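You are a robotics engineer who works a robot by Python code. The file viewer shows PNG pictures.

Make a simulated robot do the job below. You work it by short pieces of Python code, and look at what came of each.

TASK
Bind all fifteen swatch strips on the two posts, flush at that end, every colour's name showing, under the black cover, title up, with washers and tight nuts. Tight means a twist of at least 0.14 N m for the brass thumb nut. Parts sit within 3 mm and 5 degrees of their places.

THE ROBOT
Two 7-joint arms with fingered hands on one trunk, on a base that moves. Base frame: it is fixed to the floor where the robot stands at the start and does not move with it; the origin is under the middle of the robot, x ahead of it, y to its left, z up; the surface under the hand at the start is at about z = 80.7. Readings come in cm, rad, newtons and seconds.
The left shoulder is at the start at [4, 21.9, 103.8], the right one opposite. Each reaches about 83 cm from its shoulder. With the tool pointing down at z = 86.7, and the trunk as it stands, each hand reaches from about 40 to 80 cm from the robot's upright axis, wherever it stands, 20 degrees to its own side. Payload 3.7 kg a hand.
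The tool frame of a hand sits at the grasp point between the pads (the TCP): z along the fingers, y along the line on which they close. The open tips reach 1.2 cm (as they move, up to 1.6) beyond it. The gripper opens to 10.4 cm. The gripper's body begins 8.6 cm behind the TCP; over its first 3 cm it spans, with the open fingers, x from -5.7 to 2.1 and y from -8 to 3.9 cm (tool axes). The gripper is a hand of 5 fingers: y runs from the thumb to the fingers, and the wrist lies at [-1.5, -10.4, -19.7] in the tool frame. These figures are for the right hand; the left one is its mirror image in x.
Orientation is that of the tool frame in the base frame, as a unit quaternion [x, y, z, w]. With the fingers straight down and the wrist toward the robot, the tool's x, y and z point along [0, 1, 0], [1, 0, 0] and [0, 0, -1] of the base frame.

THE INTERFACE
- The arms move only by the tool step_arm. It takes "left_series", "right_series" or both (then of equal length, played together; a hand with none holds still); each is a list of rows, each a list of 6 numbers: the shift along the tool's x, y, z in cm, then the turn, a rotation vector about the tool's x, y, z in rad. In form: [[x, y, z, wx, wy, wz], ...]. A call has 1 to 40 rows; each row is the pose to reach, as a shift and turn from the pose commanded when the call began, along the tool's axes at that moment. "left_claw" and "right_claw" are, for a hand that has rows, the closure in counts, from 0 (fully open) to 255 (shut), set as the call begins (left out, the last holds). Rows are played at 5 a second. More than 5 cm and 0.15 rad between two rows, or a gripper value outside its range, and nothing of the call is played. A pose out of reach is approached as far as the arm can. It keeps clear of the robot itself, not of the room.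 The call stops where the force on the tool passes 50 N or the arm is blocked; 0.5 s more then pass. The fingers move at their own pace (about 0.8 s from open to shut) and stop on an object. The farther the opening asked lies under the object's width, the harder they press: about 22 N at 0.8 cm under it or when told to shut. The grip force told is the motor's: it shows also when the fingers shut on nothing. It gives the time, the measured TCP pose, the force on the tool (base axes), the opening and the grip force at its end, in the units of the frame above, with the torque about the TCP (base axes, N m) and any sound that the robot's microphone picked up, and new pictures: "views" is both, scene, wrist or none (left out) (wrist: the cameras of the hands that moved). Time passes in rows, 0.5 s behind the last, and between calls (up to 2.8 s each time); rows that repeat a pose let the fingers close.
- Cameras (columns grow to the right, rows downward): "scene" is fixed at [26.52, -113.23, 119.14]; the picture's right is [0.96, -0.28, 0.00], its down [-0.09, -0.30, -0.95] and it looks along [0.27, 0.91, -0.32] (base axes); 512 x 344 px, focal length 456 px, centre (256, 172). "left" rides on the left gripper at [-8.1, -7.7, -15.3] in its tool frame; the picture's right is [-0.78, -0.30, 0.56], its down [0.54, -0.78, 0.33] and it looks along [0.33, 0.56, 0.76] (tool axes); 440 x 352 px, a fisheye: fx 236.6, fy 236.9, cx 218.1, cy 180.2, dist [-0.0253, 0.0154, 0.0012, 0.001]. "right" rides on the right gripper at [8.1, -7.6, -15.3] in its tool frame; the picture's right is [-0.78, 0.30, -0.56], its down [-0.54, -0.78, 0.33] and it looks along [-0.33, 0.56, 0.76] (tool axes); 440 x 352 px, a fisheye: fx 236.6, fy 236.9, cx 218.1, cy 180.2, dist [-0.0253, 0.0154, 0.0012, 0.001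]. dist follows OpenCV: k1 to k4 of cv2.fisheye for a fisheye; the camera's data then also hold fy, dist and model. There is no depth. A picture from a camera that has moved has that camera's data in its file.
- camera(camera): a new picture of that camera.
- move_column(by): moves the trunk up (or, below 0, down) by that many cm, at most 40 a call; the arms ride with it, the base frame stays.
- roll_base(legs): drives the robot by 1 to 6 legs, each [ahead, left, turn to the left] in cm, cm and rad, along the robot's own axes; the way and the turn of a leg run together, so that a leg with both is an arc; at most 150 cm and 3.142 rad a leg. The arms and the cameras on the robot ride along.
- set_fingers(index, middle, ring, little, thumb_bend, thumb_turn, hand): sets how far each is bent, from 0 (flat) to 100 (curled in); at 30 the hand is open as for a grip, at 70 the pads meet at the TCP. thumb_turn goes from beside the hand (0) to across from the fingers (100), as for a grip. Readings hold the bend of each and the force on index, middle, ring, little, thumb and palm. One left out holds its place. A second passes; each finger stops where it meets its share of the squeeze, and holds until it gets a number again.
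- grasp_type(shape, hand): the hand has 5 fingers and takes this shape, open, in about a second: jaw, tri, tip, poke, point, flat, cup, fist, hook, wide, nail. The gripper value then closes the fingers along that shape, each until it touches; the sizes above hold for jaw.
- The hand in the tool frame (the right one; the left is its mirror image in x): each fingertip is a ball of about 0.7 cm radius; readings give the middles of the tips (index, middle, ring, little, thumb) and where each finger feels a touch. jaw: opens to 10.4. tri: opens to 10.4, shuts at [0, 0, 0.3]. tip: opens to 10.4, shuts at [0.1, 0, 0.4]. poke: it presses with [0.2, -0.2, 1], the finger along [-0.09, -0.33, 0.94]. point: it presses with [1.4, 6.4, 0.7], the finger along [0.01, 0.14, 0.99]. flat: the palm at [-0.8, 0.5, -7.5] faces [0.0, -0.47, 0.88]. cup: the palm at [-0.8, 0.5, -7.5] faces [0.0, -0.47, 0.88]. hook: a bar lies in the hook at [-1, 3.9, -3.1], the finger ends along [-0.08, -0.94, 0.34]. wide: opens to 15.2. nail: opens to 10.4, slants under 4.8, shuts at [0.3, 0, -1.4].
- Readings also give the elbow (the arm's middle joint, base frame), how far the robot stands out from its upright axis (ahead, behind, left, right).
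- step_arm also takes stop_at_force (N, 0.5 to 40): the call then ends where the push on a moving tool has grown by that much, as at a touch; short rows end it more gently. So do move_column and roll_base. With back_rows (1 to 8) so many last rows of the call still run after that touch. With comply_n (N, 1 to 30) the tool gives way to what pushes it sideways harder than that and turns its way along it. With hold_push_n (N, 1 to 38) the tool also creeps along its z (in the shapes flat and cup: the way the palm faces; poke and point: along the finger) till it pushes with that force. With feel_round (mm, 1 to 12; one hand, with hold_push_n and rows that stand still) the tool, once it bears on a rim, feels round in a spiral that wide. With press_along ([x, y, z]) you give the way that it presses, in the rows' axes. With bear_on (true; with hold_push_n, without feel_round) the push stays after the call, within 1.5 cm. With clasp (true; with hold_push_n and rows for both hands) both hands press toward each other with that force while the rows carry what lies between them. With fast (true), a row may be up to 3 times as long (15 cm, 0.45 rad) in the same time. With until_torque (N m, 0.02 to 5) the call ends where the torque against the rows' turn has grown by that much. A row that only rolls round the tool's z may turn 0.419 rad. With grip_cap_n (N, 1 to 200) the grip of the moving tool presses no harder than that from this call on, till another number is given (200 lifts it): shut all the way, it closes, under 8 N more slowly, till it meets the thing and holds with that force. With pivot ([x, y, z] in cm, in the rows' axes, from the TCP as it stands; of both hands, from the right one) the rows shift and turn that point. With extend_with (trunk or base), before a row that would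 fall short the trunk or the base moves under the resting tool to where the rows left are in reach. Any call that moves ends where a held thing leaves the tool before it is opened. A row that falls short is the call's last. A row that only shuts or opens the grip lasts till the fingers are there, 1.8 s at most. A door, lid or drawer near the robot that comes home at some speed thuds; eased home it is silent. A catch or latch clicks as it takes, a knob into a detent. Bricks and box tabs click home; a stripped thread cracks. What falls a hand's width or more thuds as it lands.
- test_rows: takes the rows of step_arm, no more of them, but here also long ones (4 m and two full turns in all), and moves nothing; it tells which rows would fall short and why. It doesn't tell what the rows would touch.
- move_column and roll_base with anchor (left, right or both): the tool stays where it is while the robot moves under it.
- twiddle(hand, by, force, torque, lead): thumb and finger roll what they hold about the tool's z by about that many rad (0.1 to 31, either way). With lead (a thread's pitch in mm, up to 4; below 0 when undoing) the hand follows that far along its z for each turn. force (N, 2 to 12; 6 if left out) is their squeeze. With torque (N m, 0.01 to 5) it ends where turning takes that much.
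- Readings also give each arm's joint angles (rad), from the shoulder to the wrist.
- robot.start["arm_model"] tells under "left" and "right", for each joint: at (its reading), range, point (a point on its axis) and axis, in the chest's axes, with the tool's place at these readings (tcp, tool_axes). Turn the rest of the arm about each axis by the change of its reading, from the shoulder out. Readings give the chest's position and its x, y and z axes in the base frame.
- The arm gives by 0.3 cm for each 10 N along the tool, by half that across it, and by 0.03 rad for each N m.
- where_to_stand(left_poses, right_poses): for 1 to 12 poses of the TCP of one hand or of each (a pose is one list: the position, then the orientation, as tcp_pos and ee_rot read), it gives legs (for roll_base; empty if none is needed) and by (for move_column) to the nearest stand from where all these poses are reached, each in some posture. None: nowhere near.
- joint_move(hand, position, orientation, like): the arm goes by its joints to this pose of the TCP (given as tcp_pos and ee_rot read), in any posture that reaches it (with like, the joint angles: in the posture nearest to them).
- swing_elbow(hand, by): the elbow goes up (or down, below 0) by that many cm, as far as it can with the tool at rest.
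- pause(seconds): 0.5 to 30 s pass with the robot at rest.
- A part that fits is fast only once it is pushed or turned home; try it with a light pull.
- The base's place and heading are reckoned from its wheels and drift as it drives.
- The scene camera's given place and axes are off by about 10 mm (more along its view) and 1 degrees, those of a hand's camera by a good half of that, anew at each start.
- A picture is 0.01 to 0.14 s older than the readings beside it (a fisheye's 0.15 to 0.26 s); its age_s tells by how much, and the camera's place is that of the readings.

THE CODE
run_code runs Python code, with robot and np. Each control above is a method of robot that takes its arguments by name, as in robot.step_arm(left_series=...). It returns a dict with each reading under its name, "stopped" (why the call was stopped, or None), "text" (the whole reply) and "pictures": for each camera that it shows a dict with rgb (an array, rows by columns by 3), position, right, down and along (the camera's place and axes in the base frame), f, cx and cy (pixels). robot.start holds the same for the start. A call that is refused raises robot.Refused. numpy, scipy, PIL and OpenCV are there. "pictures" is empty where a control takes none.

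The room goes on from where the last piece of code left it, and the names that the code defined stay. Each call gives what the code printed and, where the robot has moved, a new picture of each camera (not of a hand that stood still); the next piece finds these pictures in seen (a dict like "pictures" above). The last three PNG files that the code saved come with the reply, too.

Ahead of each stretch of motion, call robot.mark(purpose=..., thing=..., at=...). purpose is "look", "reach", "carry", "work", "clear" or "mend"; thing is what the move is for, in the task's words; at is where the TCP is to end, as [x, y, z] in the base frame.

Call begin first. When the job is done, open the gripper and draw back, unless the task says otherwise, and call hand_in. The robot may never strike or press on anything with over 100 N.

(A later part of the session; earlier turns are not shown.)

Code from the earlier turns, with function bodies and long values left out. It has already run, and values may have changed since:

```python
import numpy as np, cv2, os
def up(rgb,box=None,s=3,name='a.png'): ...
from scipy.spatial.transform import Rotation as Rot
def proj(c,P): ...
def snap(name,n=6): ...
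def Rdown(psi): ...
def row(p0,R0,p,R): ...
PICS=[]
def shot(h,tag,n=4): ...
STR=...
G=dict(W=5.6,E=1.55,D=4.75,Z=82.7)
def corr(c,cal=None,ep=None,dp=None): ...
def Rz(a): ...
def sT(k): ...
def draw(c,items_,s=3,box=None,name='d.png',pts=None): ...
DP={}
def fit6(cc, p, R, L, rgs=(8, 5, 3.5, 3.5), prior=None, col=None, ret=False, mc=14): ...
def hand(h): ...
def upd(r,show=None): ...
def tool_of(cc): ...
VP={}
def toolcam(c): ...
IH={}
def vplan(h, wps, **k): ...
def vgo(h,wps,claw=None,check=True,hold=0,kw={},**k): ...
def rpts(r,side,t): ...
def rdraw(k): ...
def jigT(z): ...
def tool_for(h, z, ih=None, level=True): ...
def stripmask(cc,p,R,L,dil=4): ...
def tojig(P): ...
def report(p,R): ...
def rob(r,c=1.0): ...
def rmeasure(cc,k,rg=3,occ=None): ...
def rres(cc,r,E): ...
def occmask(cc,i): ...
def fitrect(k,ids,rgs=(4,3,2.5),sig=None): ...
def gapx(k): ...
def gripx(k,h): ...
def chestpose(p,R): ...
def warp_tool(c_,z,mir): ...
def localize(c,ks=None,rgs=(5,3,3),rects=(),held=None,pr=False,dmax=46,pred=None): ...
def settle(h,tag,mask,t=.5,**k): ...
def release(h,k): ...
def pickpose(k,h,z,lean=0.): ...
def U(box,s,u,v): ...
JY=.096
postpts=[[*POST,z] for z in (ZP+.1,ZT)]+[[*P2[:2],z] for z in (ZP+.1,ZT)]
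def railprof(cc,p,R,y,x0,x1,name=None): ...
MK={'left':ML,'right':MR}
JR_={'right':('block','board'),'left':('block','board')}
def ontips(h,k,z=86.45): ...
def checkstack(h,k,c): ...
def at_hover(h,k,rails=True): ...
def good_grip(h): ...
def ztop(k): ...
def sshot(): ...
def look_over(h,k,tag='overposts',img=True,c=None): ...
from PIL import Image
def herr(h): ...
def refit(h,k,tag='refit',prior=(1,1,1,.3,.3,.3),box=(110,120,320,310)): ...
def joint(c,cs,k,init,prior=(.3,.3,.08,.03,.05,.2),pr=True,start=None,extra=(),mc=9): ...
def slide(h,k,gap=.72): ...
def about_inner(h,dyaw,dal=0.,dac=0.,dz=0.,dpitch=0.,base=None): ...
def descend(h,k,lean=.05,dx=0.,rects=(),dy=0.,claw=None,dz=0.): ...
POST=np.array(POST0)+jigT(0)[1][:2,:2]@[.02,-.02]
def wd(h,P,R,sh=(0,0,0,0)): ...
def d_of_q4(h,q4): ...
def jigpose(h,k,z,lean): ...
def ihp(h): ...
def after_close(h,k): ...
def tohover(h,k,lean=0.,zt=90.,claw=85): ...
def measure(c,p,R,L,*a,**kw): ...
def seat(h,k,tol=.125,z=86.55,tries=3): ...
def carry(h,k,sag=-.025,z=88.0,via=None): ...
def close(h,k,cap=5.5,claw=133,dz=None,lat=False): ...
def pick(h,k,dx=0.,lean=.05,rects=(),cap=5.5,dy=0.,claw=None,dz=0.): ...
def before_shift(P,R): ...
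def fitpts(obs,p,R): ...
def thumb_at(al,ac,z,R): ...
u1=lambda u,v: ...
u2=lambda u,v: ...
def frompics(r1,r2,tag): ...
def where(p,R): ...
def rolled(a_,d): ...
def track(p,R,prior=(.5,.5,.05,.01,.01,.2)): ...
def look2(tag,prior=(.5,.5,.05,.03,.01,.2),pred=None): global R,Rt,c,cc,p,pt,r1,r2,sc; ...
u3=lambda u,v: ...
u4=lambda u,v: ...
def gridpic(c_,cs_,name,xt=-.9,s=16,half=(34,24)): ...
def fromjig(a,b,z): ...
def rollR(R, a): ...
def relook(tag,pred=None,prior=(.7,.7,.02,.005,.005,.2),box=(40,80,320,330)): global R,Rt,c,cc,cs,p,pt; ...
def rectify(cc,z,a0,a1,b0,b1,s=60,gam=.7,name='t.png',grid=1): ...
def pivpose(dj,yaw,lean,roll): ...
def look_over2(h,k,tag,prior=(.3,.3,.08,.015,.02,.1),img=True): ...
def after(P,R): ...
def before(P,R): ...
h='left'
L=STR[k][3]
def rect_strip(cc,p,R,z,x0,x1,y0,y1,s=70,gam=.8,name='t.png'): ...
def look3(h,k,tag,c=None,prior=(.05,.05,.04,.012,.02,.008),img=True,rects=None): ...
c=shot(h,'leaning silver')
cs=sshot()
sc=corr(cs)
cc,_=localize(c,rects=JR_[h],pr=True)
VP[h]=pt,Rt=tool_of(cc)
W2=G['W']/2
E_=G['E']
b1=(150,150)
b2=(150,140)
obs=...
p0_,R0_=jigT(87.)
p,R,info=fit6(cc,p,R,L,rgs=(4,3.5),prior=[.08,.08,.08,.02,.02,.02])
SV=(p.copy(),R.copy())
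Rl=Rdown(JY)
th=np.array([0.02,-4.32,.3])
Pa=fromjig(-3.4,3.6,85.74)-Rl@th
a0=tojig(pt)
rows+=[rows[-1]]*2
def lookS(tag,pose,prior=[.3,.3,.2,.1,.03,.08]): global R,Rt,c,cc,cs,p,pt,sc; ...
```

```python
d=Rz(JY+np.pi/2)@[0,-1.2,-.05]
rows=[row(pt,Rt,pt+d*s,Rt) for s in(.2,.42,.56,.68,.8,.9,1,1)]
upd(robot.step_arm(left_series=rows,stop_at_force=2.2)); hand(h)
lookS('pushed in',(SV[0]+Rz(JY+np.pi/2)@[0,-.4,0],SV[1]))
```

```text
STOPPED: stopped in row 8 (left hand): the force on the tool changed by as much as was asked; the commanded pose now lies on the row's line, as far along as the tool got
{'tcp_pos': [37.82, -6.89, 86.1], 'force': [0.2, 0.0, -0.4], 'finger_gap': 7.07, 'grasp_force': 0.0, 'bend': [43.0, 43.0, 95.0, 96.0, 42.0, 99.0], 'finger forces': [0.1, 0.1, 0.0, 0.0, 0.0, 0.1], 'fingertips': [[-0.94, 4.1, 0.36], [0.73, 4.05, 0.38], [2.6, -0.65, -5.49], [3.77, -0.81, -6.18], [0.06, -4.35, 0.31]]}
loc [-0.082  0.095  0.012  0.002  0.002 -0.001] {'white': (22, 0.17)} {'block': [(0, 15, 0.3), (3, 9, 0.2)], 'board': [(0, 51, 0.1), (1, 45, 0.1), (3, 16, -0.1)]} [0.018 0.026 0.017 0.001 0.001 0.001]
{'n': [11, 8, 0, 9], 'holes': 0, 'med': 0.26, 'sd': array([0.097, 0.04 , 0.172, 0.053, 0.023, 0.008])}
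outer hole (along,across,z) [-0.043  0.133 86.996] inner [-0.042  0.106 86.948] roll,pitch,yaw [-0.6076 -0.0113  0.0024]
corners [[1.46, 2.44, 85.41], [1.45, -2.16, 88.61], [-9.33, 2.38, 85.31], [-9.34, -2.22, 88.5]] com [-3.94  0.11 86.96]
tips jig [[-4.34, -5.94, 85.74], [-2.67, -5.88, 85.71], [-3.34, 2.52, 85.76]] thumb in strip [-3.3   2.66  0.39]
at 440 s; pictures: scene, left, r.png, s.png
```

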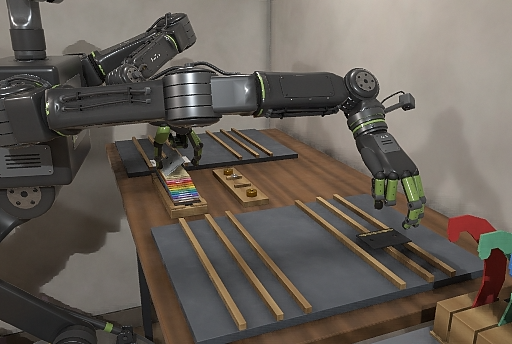

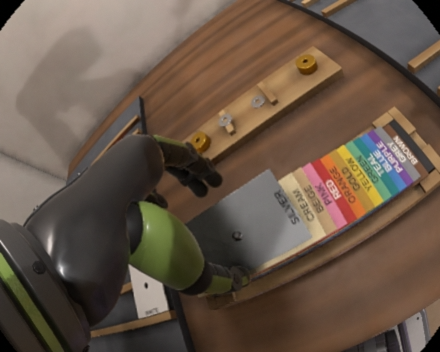

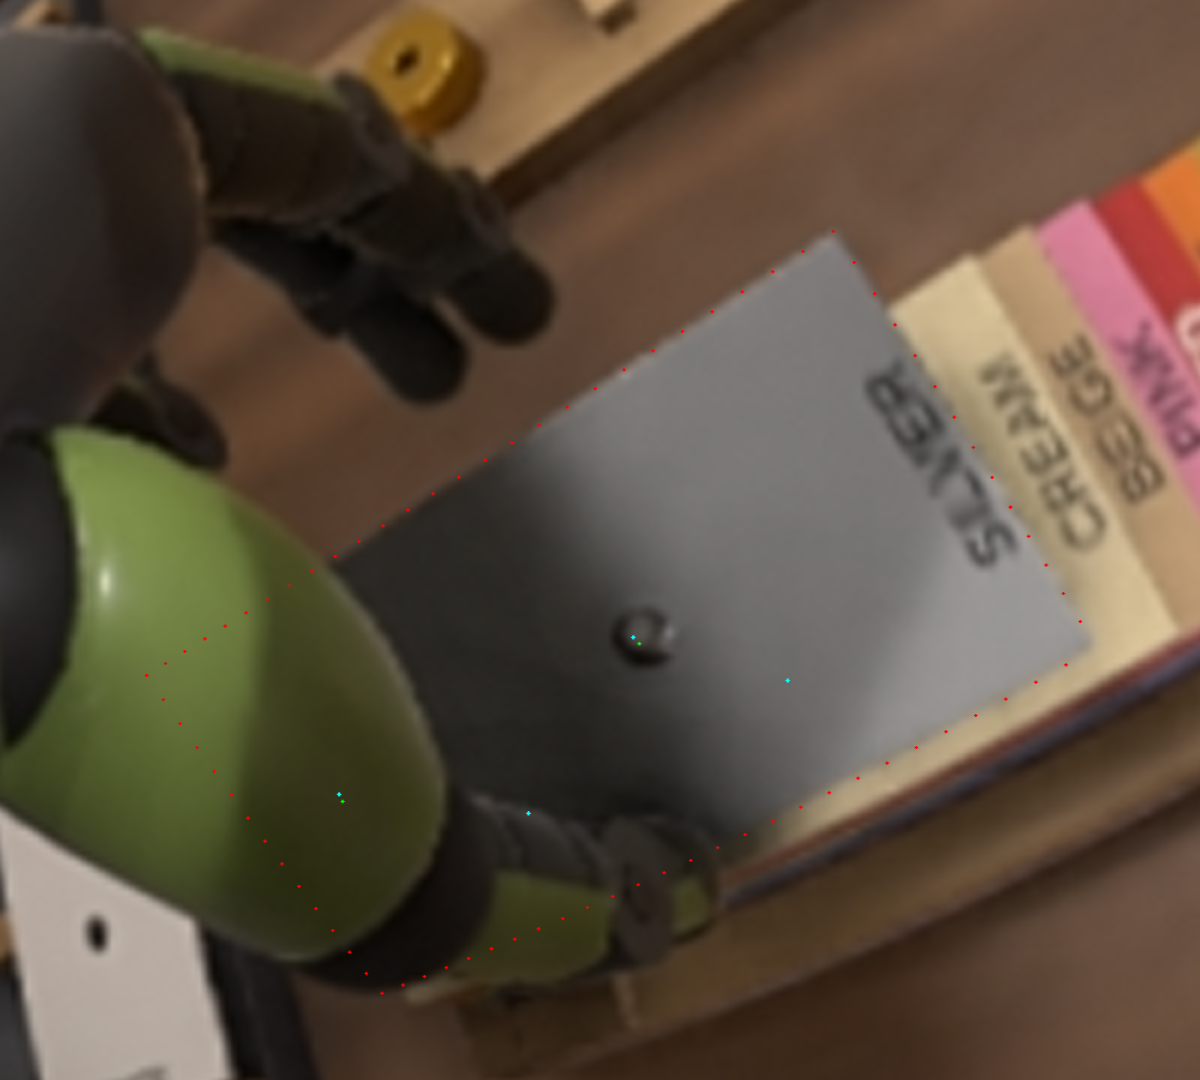

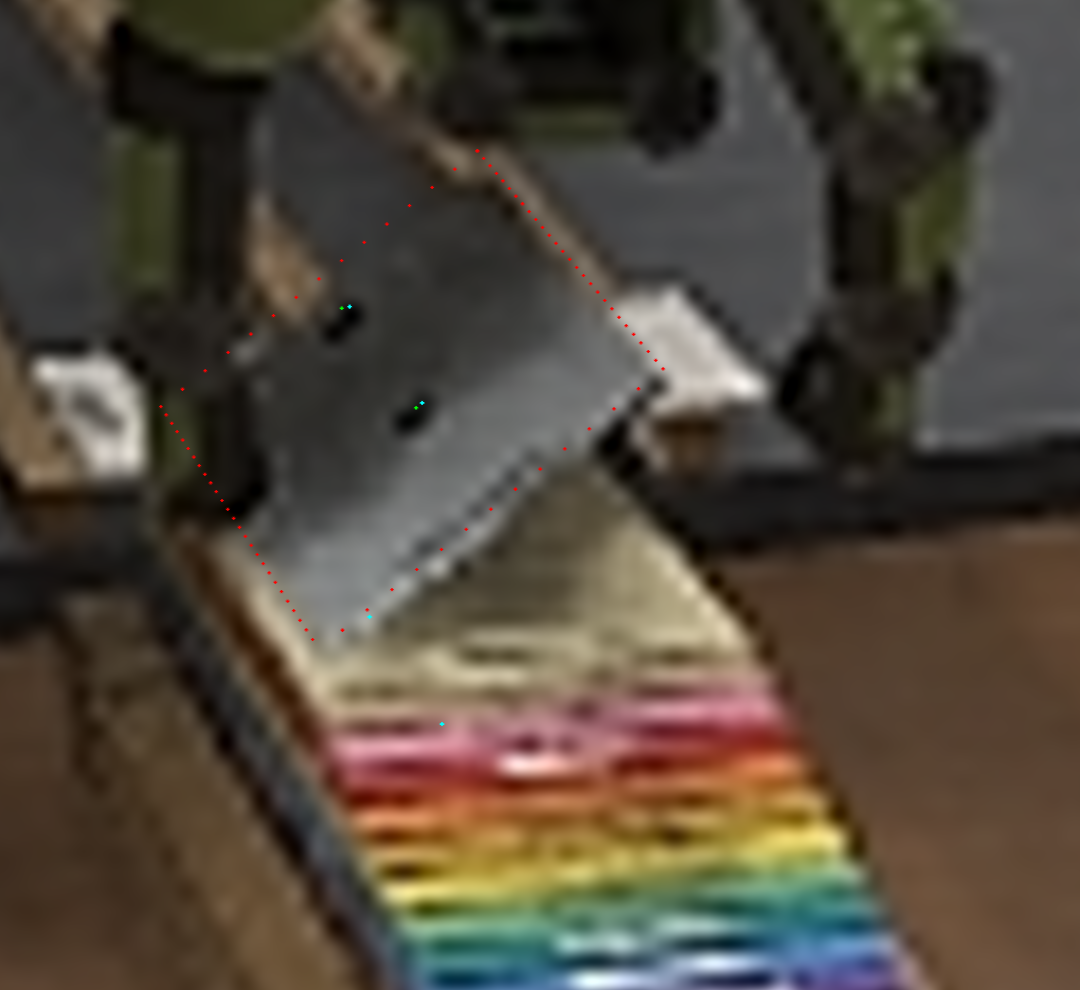

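```python
SV=(p.copy(),R.copy()); a0=tojig(pt); print(a0)
fm=np.array([-.1,4.08,.37])
def at_f(a,b,z): return fromjig(a,b,z)-Rl@fm
vgo(h,[(fromjig(a0[0],a0[1]+.5,a0[2]+.7),Rl),(at_f(-3.3,-5.0,89.6),Rl),(at_f(-3.3,-3.6,90.1),Rl),(at_f(-3.3,-1.85,89.9),Rl),(at_f(-3.3,-1.8,89.2),Rl)],v=1.3,w=.03,smooth=.25,acc=1.5)
vgo(h,[(at_f(-3.3,-1.85,87.45),Rl)],v=.35,w=.03,acc=1.5,hold=2,kw=dict(stop_at_force=3)); hand(h)
lookS('levelled',jigT(85.3),prior=[.3,.3,.3,.05,.03,.08])
```

```text
[-3.39784157 -1.8340382  86.08542027]
left t 446.6 p [33.68 -6.95 89.65] psi 0.0948 tilt [-0.004 -0.004] F [0.3, 0.0, 0.3] gap 7.07 grip 0.1 q [ 2.06  0.1  -1.59  2.39  1.52 -1.74  2.45] chest z 103.24
left t 448.5 p [33.86 -7.23 87.85] psi 0.0948 tilt [ 0.    -0.003] F [0.6, 0.2, 0.3] gap 7.07 grip 0.0 q [ 2.03  0.07 -1.65  2.39  1.46 -1.73  2.48] chest z 103.24
{'tcp_pos': [33.86, -7.23, 87.85], 'force': [0.6, 0.2, 0.3], 'finger_gap': 7.07, 'grasp_force': 0.0, 'bend': [43.0, 43.0, 95.0, 96.0, 42.0, 99.0], 'finger forces': [0.0, 0.0, 0.0, 0.0, 0.0, 0.0], 'fingertips': [[-0.94, 4.1, 0.36], [0.73, 4.05, 0.38], [2.6, -0.65, -5.49], [3.59, -0.81, -6.11], [0.06, -4.35, 0.31]]}
loc [-0.164 -0.024 -0.089  0.001  0.002  0.   ] {} {'block': [(0, 8, -1.0), (3, 14, 0.1)], 'board': [(0, 56, 0.0), (1, 49, 0.0), (3, 16, -0.1)]} [0.05  0.035 0.056 0.001 0.002 0.001]
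{'n': [22, 11, 0, 6], 'holes': 0, 'med': 0.27, 'sd': array([0.12 , 0.043, 0.241, 0.025, 0.019, 0.008])}
outer hole (along,across,z) [-0.165  0.025 85.282] inner [-0.165  0.008 85.284] roll,pitch,yaw [0.0072 0.0004 0.0036]
corners [[1.32, 2.83, 85.3], [1.34, -2.77, 85.26], [-9.47, 2.79, 85.31], [-9.45, -2.81, 85.27]] com [-4.06  0.01 85.28]
tips jig [[-4.23, -1.91, 87.35], [-2.56, -1.86, 87.32], [-3.24, 6.54, 87.36]] thumb in strip [-3.06  6.54  2.03]
at 449 s; pictures: scene, left, r.png, s.png
```

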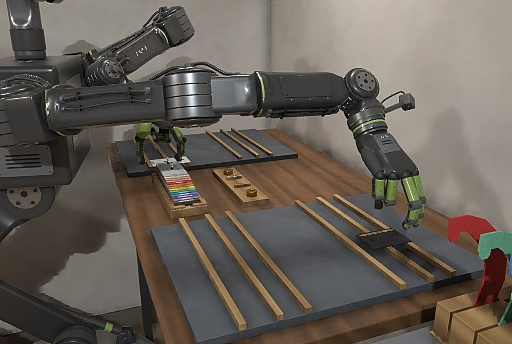

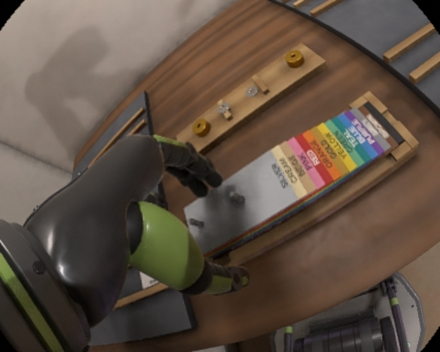

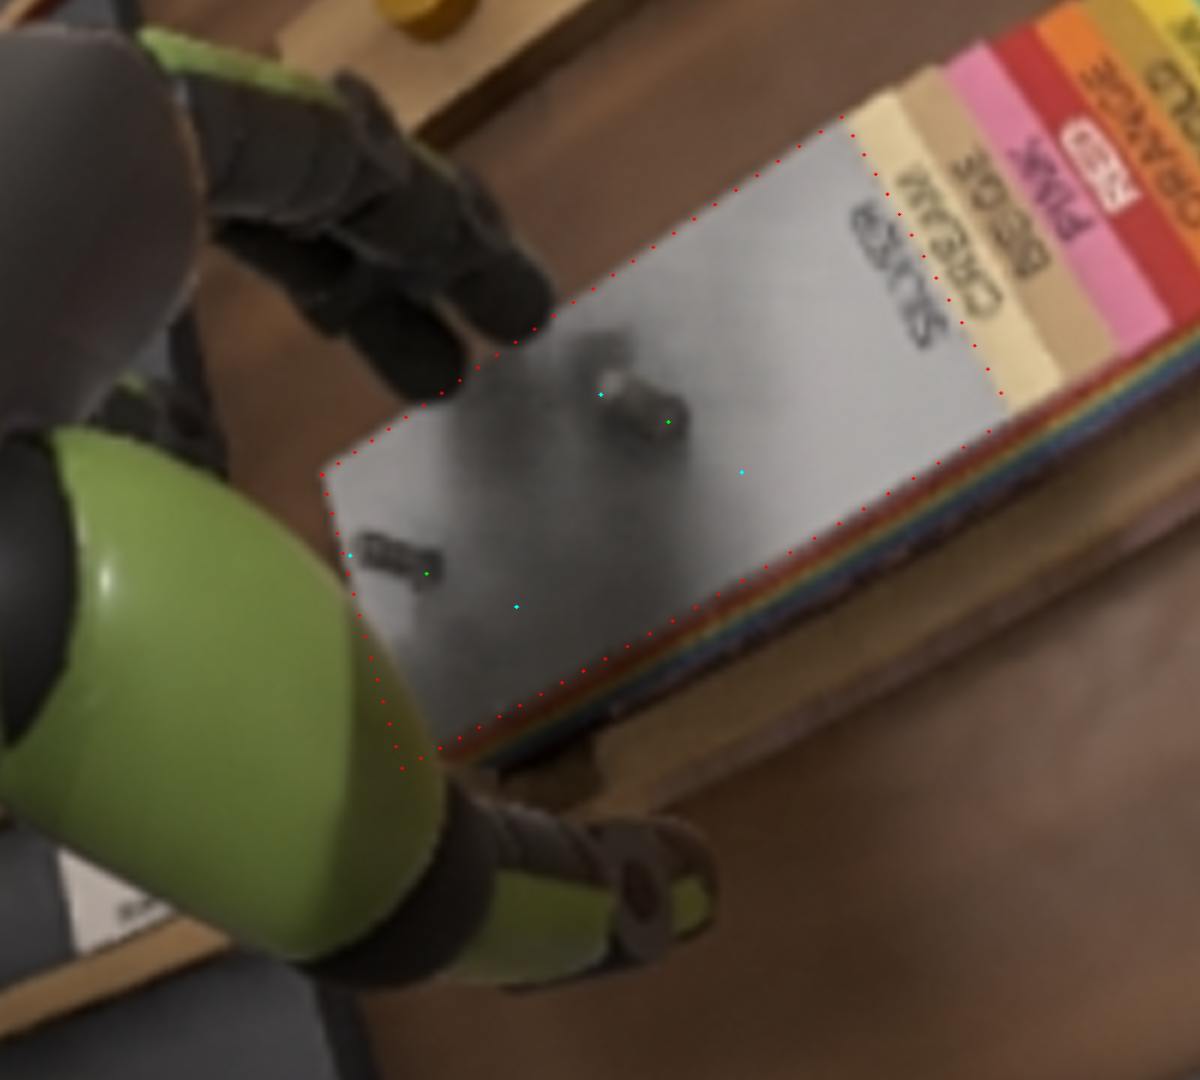

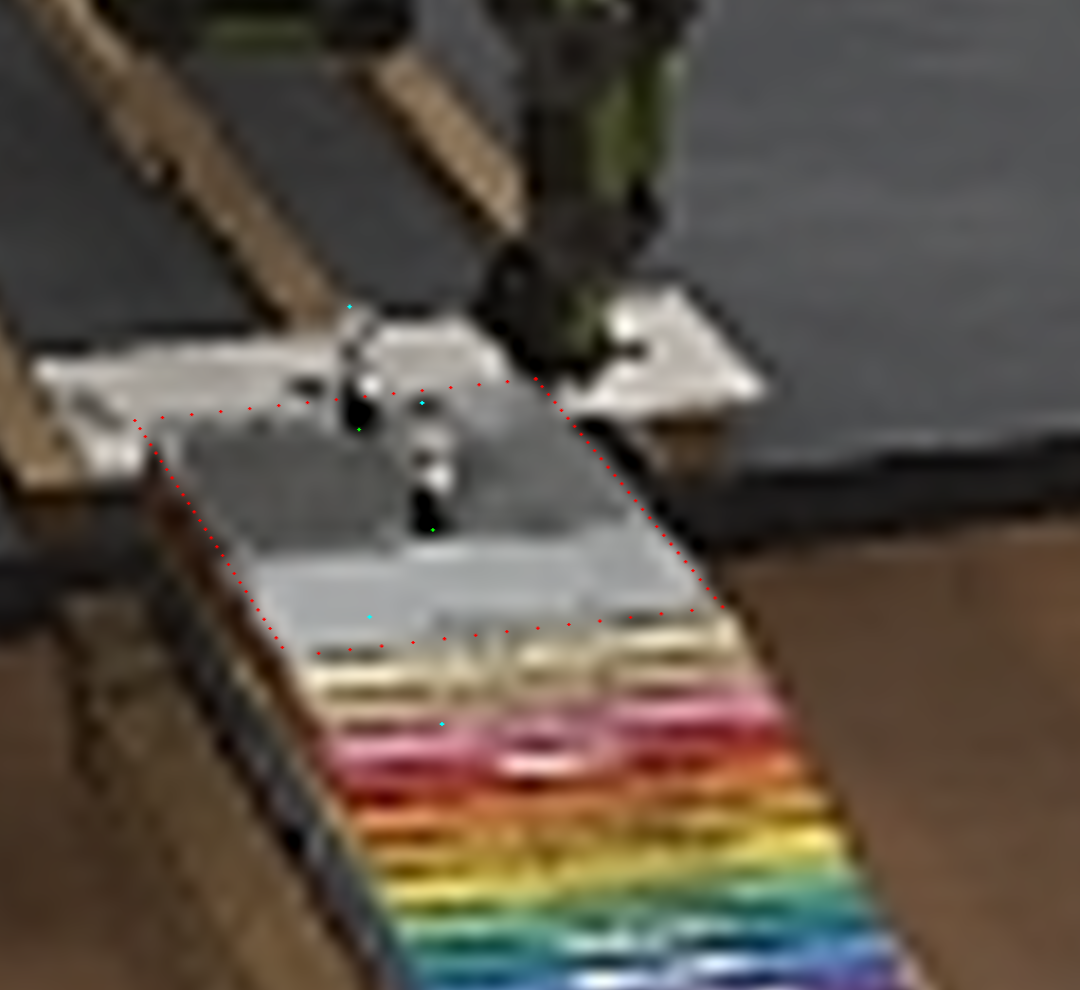

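```python
c=shot(h,'posts left',n=10); c['mask']=MK[h]['pre']|MK[h]['grip']
def postview(cc,P,z0=84.8,z1=87.6,half=.9,s=130,gam=.6):
    # picture of the plane through a vertical axis at P, facing the camera; returns image and the sideways unit vector
    v=np.array([P[0],P[1],0.])-[cc['position'][0],cc['position'][1],0]; v/=np.linalg.norm(v); u=np.array([v[1],-v[0],0])
    Z,X=np.meshgrid(np.arange(z1,z0,-1/s),np.arange(-half,half,1/s),indexing='ij')
    Q=np.array([P[0],P[1],0])+X[...,None]*u+Z[...,None]*[0,0,1]; uv=proj(cc,Q).astype(np.float32)
    im=cv2.remap(cc['rgb'],uv[...,0],uv[...,1],cv2.INTER_CUBIC); im=np.clip(255*(im/255.)**gam,0,255).astype(np.uint8)
    for z in np.arange(np.ceil(z0*2)/2,z1,.5):
        for x in(-.6,-.3,0,.3,.6): cv2.circle(im,(int((x+half)*s),int((z1-z)*s)),1,(255,0,0),-1)
        cv2.putText(im,'%g'%z,(0,int((z1-z)*s)),0,.35,(255,255,0))
    return im,u,v
def P2_(): return [fromjig(0,0,0),fromjig(-G['D'],0,0)]
ims=[]
for c_,rc in[(c,('block','board'))]:
    cc_,_=localize(c_,rects=rc,pr=True)
    for P_ in P2_():
        im,u,v=postview(cc_,P_); ims.append(im); print('u',np.round(Rz(JY+np.pi/2).T@u,2),'v',np.round(Rz(JY+np.pi/2).T@v,2),'elev',np.round(np.degrees(np.arctan2(cc_['position'][2]-87,np.linalg.norm(cc_['position'][:2]-P_[:2])))))
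cs=snap('scene',10); cs['h']='scene'; cs['cx']+=.22; sc=corr(cs)
for P_ in P2_(): im,u,v=postview(sc,P_); ims.append(im); print('u',np.round(Rz(JY+np.pi/2).T@u,2))
ims2=[]
for i in[j for j in range(len(PICS)) if PICS[j]['tag'] in('slipped cream','above cream')]:
    cc_=corr(PICS[i],dp=DP[i])
    for P_ in P2_(): im,u,v=postview(cc_,P_); ims2.append(im); print(PICS[i]['tag'],'u',np.round(Rz(JY+np.pi/2).T@u,2),'v',np.round(Rz(JY+np.pi/2).T@v,2),'elev',np.round(np.degrees(np.arctan2(cc_['position'][2]-87,np.linalg.norm(cc_['position'][:2]-P_[:2])))))
Image.fromarray(np.vstack([np.hstack(ims),np.hstack(ims2)])).save('t.png')
draw(cc,[],s=2.5,name='r.png',pts=list(rdraw('block'))+list(rdraw('board'))+postpts)
```

```text
loc [-0.164 -0.025 -0.088  0.001  0.002  0.   ] {} {'block': [(0, 8, -0.9), (3, 14, 0.1)], 'board': [(0, 56, 0.0), (1, 49, 0.0), (3, 16, -0.1)]} [0.05  0.035 0.056 0.001 0.002 0.001]
u [-0.66 -0.76  0.  ] v [ 0.76 -0.66  0.  ] elev 47.0
u [-0.83 -0.55  0.  ] v [ 0.55 -0.83  0.  ] elev 54.0
u [-0.18 -0.98  0.  ]
u [-0.19 -0.98  0.  ]
above cream u [-0.92  0.39  0.  ] v [-0.39 -0.92  0.  ] elev 29.0
above cream u [-0.81  0.59  0.  ] v [-0.59 -0.81  0.  ] elev 26.0
slipped cream u [-0.9   0.43  0.  ] v [-0.43 -0.9   0.  ] elev 61.0
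slipped cream u [-0.67  0.74  0.  ] v [-0.74 -0.67  0.  ] elev 53.0
at 449 s; pictures: t.png, r.png
```

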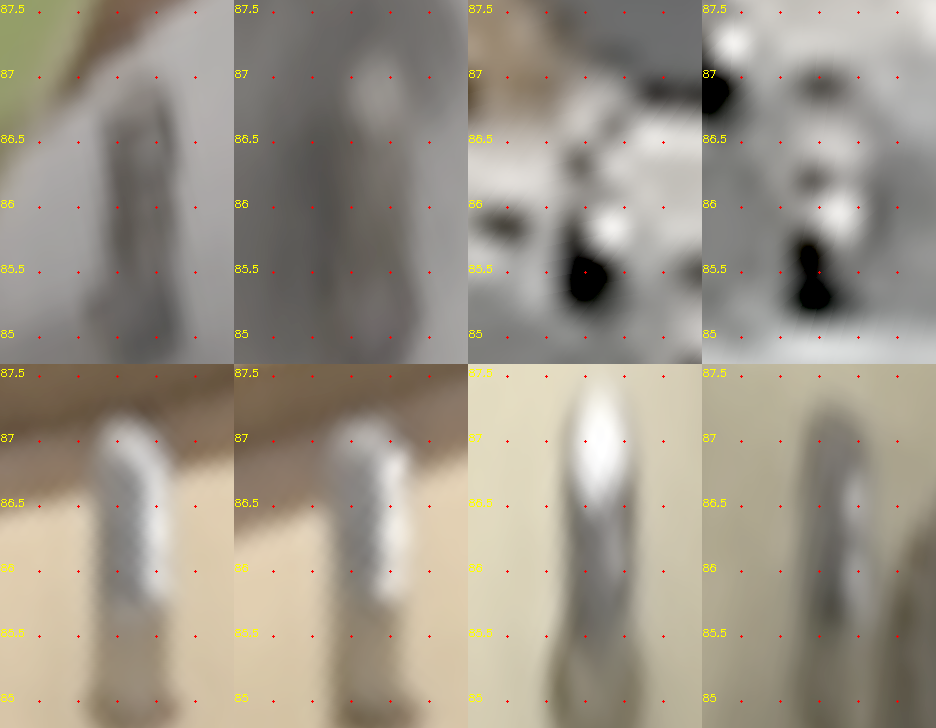

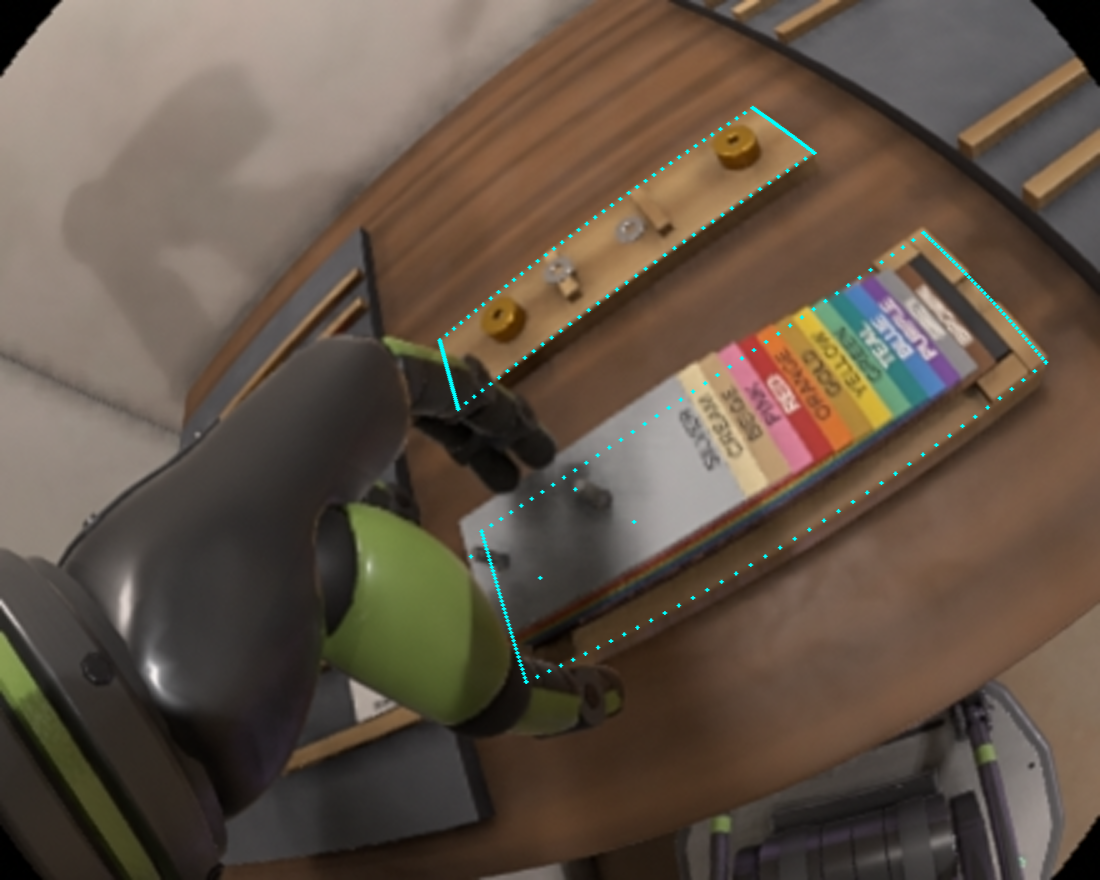

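```python
POST_old=POST; POST=tuple(fromjig(-.17,-.04,0)[:2]); print(POST)
postpts=[fromjig(a,0,z) for a in(0,-G['D']) for z in(85.3,87.)]
for i,c_ in enumerate(PICS):
    if i>=len(PICS)-8 and c_['h']=='left':
        keep=DP.get(i); 
        held='silver' if c_['tag'] in('overposts silver','align silver') else None
        if held is None: c_['skip']=[]
        a,_=localize(c_,rects=('block','board')); c_['skip']=['white']; b,_=localize(c_,rects=('block','board')); b2,_=localize(c_,rects=('block','board','railLn1','railLn2','railLn3','railRn1','railRn2','railRn3')); c_['skip']=[]; DP[i]=keep
        print(c_['tag'],np.round(tojig(tool_of(b)[0])-tojig(tool_of(a)[0]),3),np.round(tojig(tool_of(b2)[0])-tojig(tool_of(a)[0]),3))
```

```text
(np.float64(35.65410162406134), np.float64(-3.7195581739625836))
overposts silver [-0.034 -0.055 -0.108] [-0.015 -0.048 -0.107]
align silver [-0.026 -0.029 -0.071] [-0.012 -0.041 -0.082]
slipped silver [-0.024 -0.027 -0.068] [-0.013 -0.044 -0.085]
leaning silver [-0.025 -0.028 -0.07 ] [-0.013 -0.045 -0.087]
thumb beside [-0.03  -0.022 -0.061] [-0.033 -0.046 -0.085]
pushed in [-0.031 -0.004 -0.045] [-0.038 -0.041 -0.079]
levelled [0. 0. 0.] [-0.006 -0.039 -0.034]
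posts left [0. 0. 0.] [-0.006 -0.039 -0.034]
at 449 s; pictures: none, as the robot has not moved
```

```python
k='white';L=STR[k][3]; print(STR[k],gripx(k,h),gapx(k))
tg,Rk=pickpose(k,h,86.,.04); p0,R0=VP[h]
robot.mark(purpose='reach',thing='white swatch strip',at=[float(tg[0]),float(tg[1]),82.8])
vgo(h,[((p0[0],p0[1],90.3),R0),((tg[0],tg[1],89.5),Rk),(tg,Rk)],claw=85,smooth=.9,hold=2)
c,cc=at_hover(h,k); rect_strip(cc,*sT(k),82.42,-10,3,-6,5)
```

```text
[np.float64(40.65533980256738), np.float64(7.449659805328222), np.float64(0.09017556297561154), np.float64(9.944471158656844)] -1.6891277004308742 [-8.97495668788543, -3.8235226964636, 0.28526729560185166]
left t 453.0 p [39.09  6.98 86.09] psi -1.4871 tilt [-0.012 -0.041] F [1.1, -0.3, -0.1] gap 7.07 grip 0.1 q [ 1.73  1.23 -1.64  2.38  1.8  -0.94 -0.3 ] chest z 103.28
loc [-0.098 -0.051 -0.088  0.    -0.    -0.   ] {'white': (48, 0.29)} {} [0.026 0.018 0.042 0.002 0.002 0.002]
white moved [-0.004  0.018  0.   ] 0.0045 {'n': [17, 23, 8, 0], 'holes': 2, 'med': 0.13, 'sd': array([0.015, 0.015, 0.005, 0.001, 0.001, 0.003])}
model rails [-8.97 -3.82  0.29] gap edges -3.32 -0.21 com -3.47
seen (array([-2.42, -2.24]), array([], dtype=float64))
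at 453 s; pictures: scene, left, h.png, t.png
```

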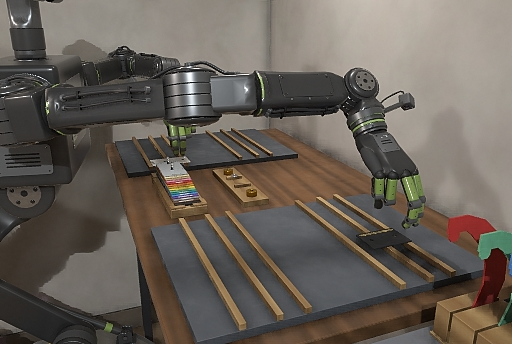

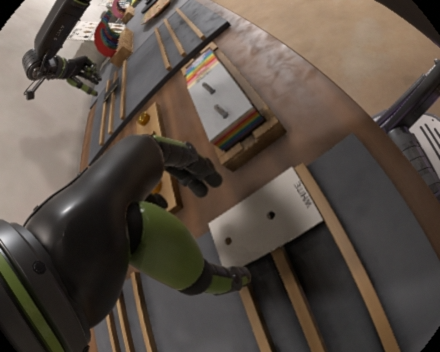

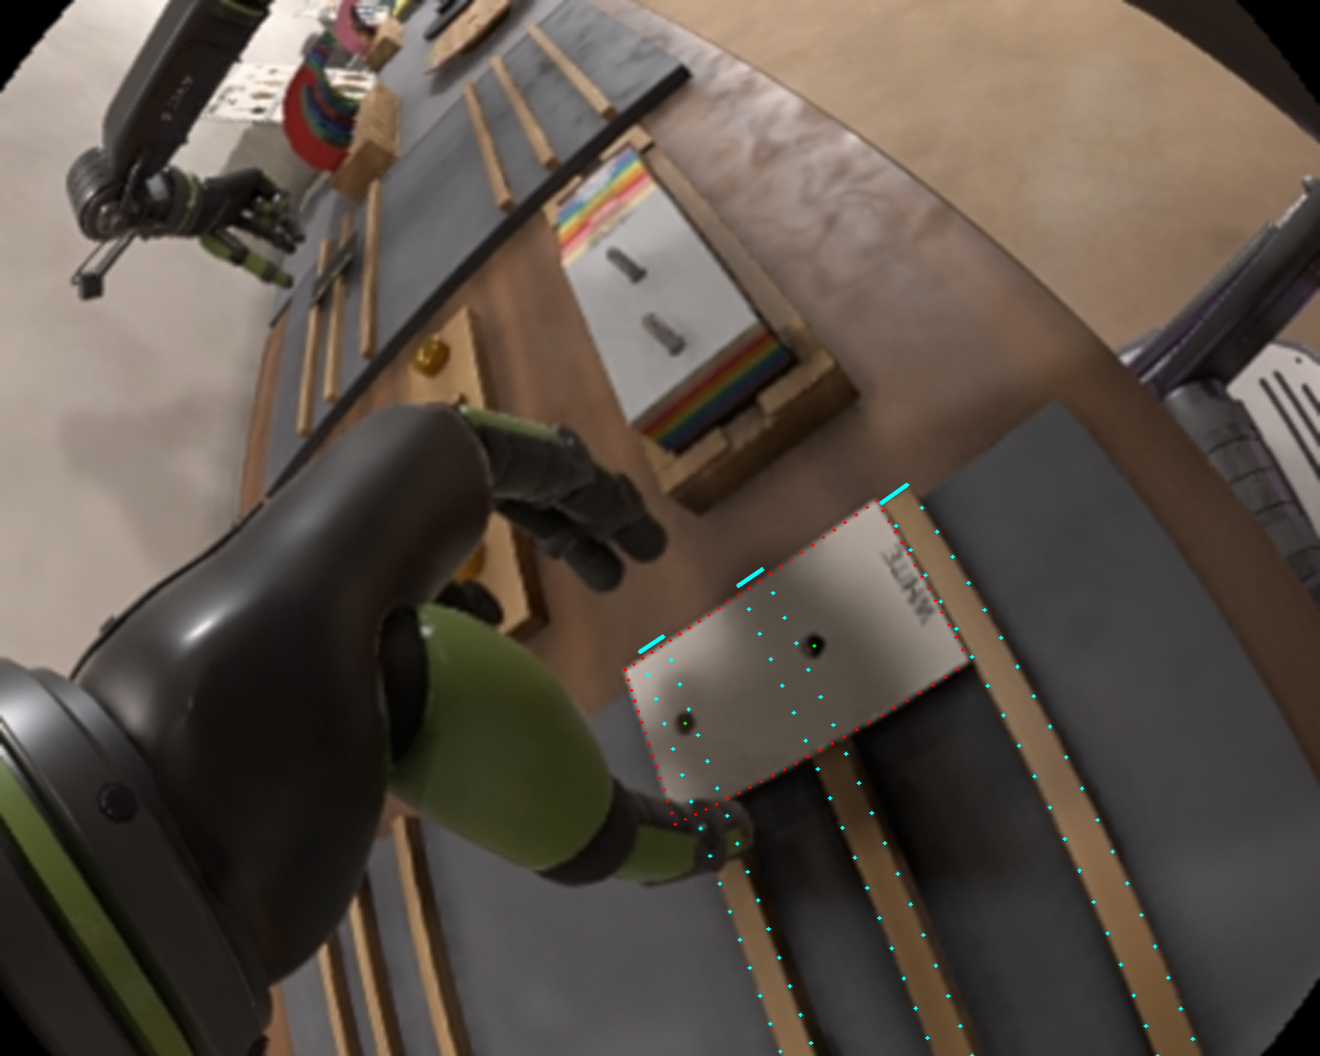

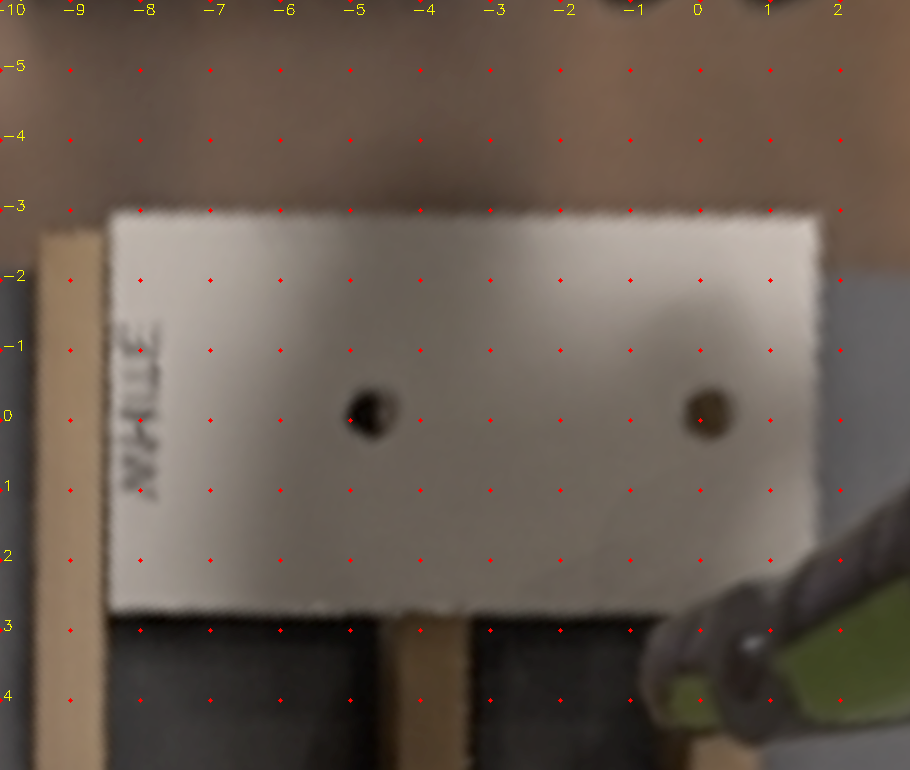

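```python
cc_,_=localize(c,rects=('block','board'),pr=True); ims=[]
for P_ in P2_(): im,u,v=postview(cc_,P_); ims.append(im); print('u',np.round(Rz(JY+np.pi/2).T@u,2))
Image.fromarray(np.hstack(ims)).save('t.png')
robot.mark(purpose='reach',thing='white swatch strip',at=[38.4,7.2,82.8])
ok=pick(h,k,dx=-.62,lean=.028)
if not ok: up(PICS[-1]['rgb'],(120,100,400,320),4,'r.png')
else: draw(toolcam(PICS[-1]),[(*IH[h],L)],s=4,box=(120,100,400,320),name='g.png')
```

```text
loc [-0.166 -0.027 -0.003  0.001 -0.001 -0.003] {'white': (50, 0.2)} {'block': [(0, 29, -4.3), (1, 38, 0.4), (2, 14, 0.2), (3, 14, -0.1)], 'board': [(0, 6, 0.7), (1, 17, -0.5), (3, 16, -0.4)]} [0.02  0.014 0.031 0.001 0.001 0.001]
u [-0.22  0.98  0.  ]
u [-0.17  0.98  0.  ]
left t 455.2 p [38.4   7.21 82.85] psi -1.4850 tilt [-0.015 -0.029] F [0.9, -0.6, 0.3] gap 7.07 grip 0.0 q [ 1.72  1.24 -1.76  2.41  1.73 -0.85 -0.31] chest z 103.05
loc [-0.038 -0.002  0.028  0.003  0.     0.001] {'white': (21, 0.28)} {} [0.031 0.024 0.052 0.002 0.002 0.002]
at [38.35   7.201 82.781] err [-0.006 -0.041  0.021] tilt err [-0.002 -0.     0.001] fingers [0.0, 0.0, 0.0, 0.0, 0.0, 0.1]
shift [0. 0. 0.]
{'tcp_pos': [38.4, 7.22, 82.86], 'force': [0.2, -1.6, -0.2], 'finger_gap': 5.19, 'grasp_force': 5.5, 'bend': [50.0, 50.0, 100.0, 100.0, 51.0, 100.0], 'finger forces': [2.5, 2.6, 0.0, 0.0, 5.0, 0.0], 'fingertips': [[-0.84, 3.35, 0.36], [0.78, 3.27, 0.4], [2.51, -0.59, -6.48], [3.51, -0.55, -7.03], [0.03, -3.33, 0.28]], 'touch': [[-0.83, 2.8, 0.46], [0.82, 2.88, 0.39], None, None, [0.05, -2.75, 0.31]]}
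expected [ 2.314 -0.045  0.219] [0.0172 0.028  0.0009]
in hand [ 2.275 -0.003  0.209] roll,pitch,yaw [ 0.0108  0.0331 -0.0067] {'n': [13, 5, 0, 0], 'holes': 1, 'med': 0.13, 'sd': array([0.035, 0.049, 0.05 , 0.013, 0.014, 0.009])}
grip ok True
at 457 s; pictures: scene, left, t.png, g.png
```

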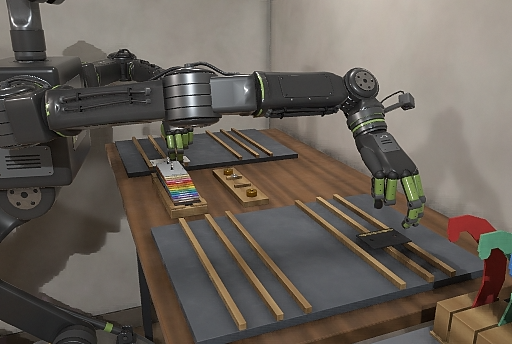

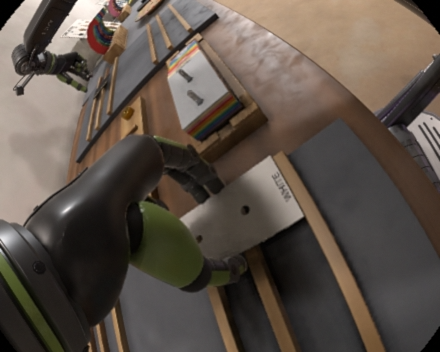

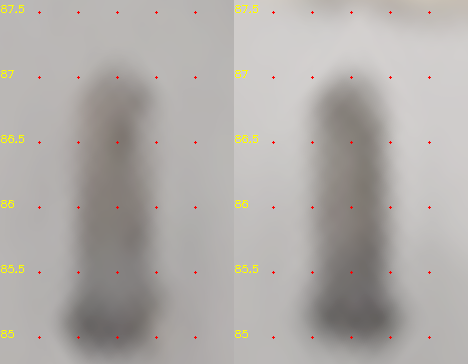

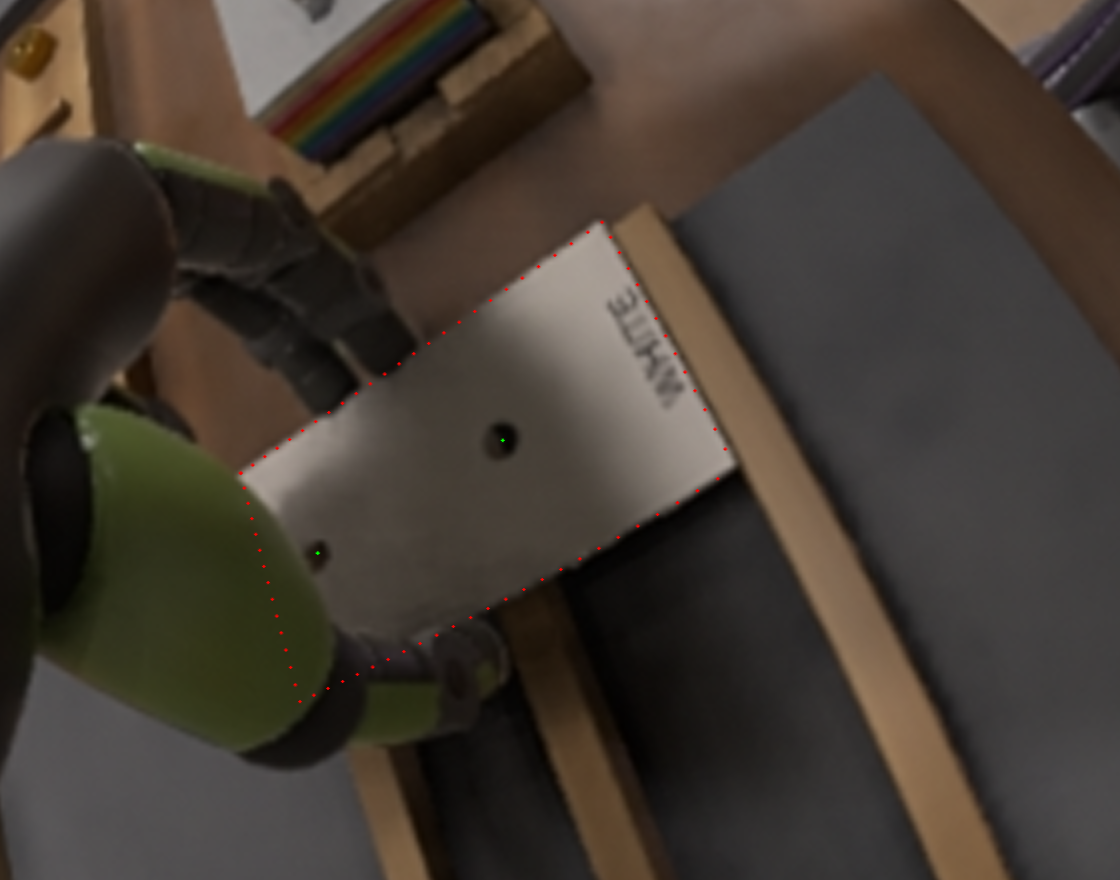

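```python
sag=-.008; ih=(IH[h][0]+[0,0,sag*IH[h][0][0]],IH[h][1]@Rot.from_rotvec([0,sag,0]).as_matrix())
tp,tR=tool_for(h,87.65,ih); p0,R0=VP[h]
robot.mark(purpose='carry',thing='white swatch strip',at=[float(tp[0]),float(tp[1]),86.0])
vgo(h,[((p0[0],p0[1],89.5),R0),(tp+[0,0,1.8],tR),(tp,tR)],v=3.2,w=.12,acc=3.5,hold=3); hand(h); IH[h]=ih
c=look3(h,k,'overposts',prior=(.08,.08,.05,.015,.04,.02)); print(herr(h))
```

```text
left t 462.7 p [35.78 -6.14 87.9 ] psi 0.0989 tilt [ 0.034 -0.004] F [0.1, -0.2, 0.3] gap 5.14 grip 5.2 q [ 2.01  0.14 -1.67  2.38  1.43 -1.74  2.39] chest z 103.16
{'tcp_pos': [35.78, -6.14, 87.9], 'force': [0.1, -0.2, 0.3], 'finger_gap': 5.14, 'grasp_force': 5.2, 'bend': [50.0, 50.0, 100.0, 100.0, 50.0, 100.0], 'finger forces': [2.3, 2.6, 0.1, 0.0, 4.8, 0.0], 'fingertips': [[-0.83, 3.41, 0.37], [0.88, 3.27, 0.41], [2.51, -0.43, -6.47], [3.69, -0.64, -7.05], [0.03, -3.33, 0.28]], 'touch': [[-0.88, 2.83, 0.39], [0.79, 2.85, 0.39], None, None, [-0.01, -2.77, 0.33]]}
loc [ 0.055  0.062 -0.144 -0.001 -0.001  0.   ] {} {'block': [(0, 12, 0.4), (3, 11, 0.1)], 'board': [(0, 57, 0.0), (1, 51, 0.1), (3, 16, -0.2)]} [0.041 0.036 0.053 0.001 0.002 0.001]
joint [ 2.259 -0.074  0.113] [ 0.0327  0.0338 -0.    ] [13, 13, 0, 6] 1 [8, 7, 0, 10] med 0.3 [0.017 0.051 0.101 0.009 0.011 0.007]
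outer hole (along,across,z) [ 0.093  0.119 87.721] inner [ 0.093  0.09  87.729] roll,pitch,yaw [0.0237 0.0018 0.006 ]
(np.float64(0.15114876006312622), np.float64(87.72065474200352), np.float64(87.72882217225963))
at 463 s; pictures: scene, left, r.png, s.png
```

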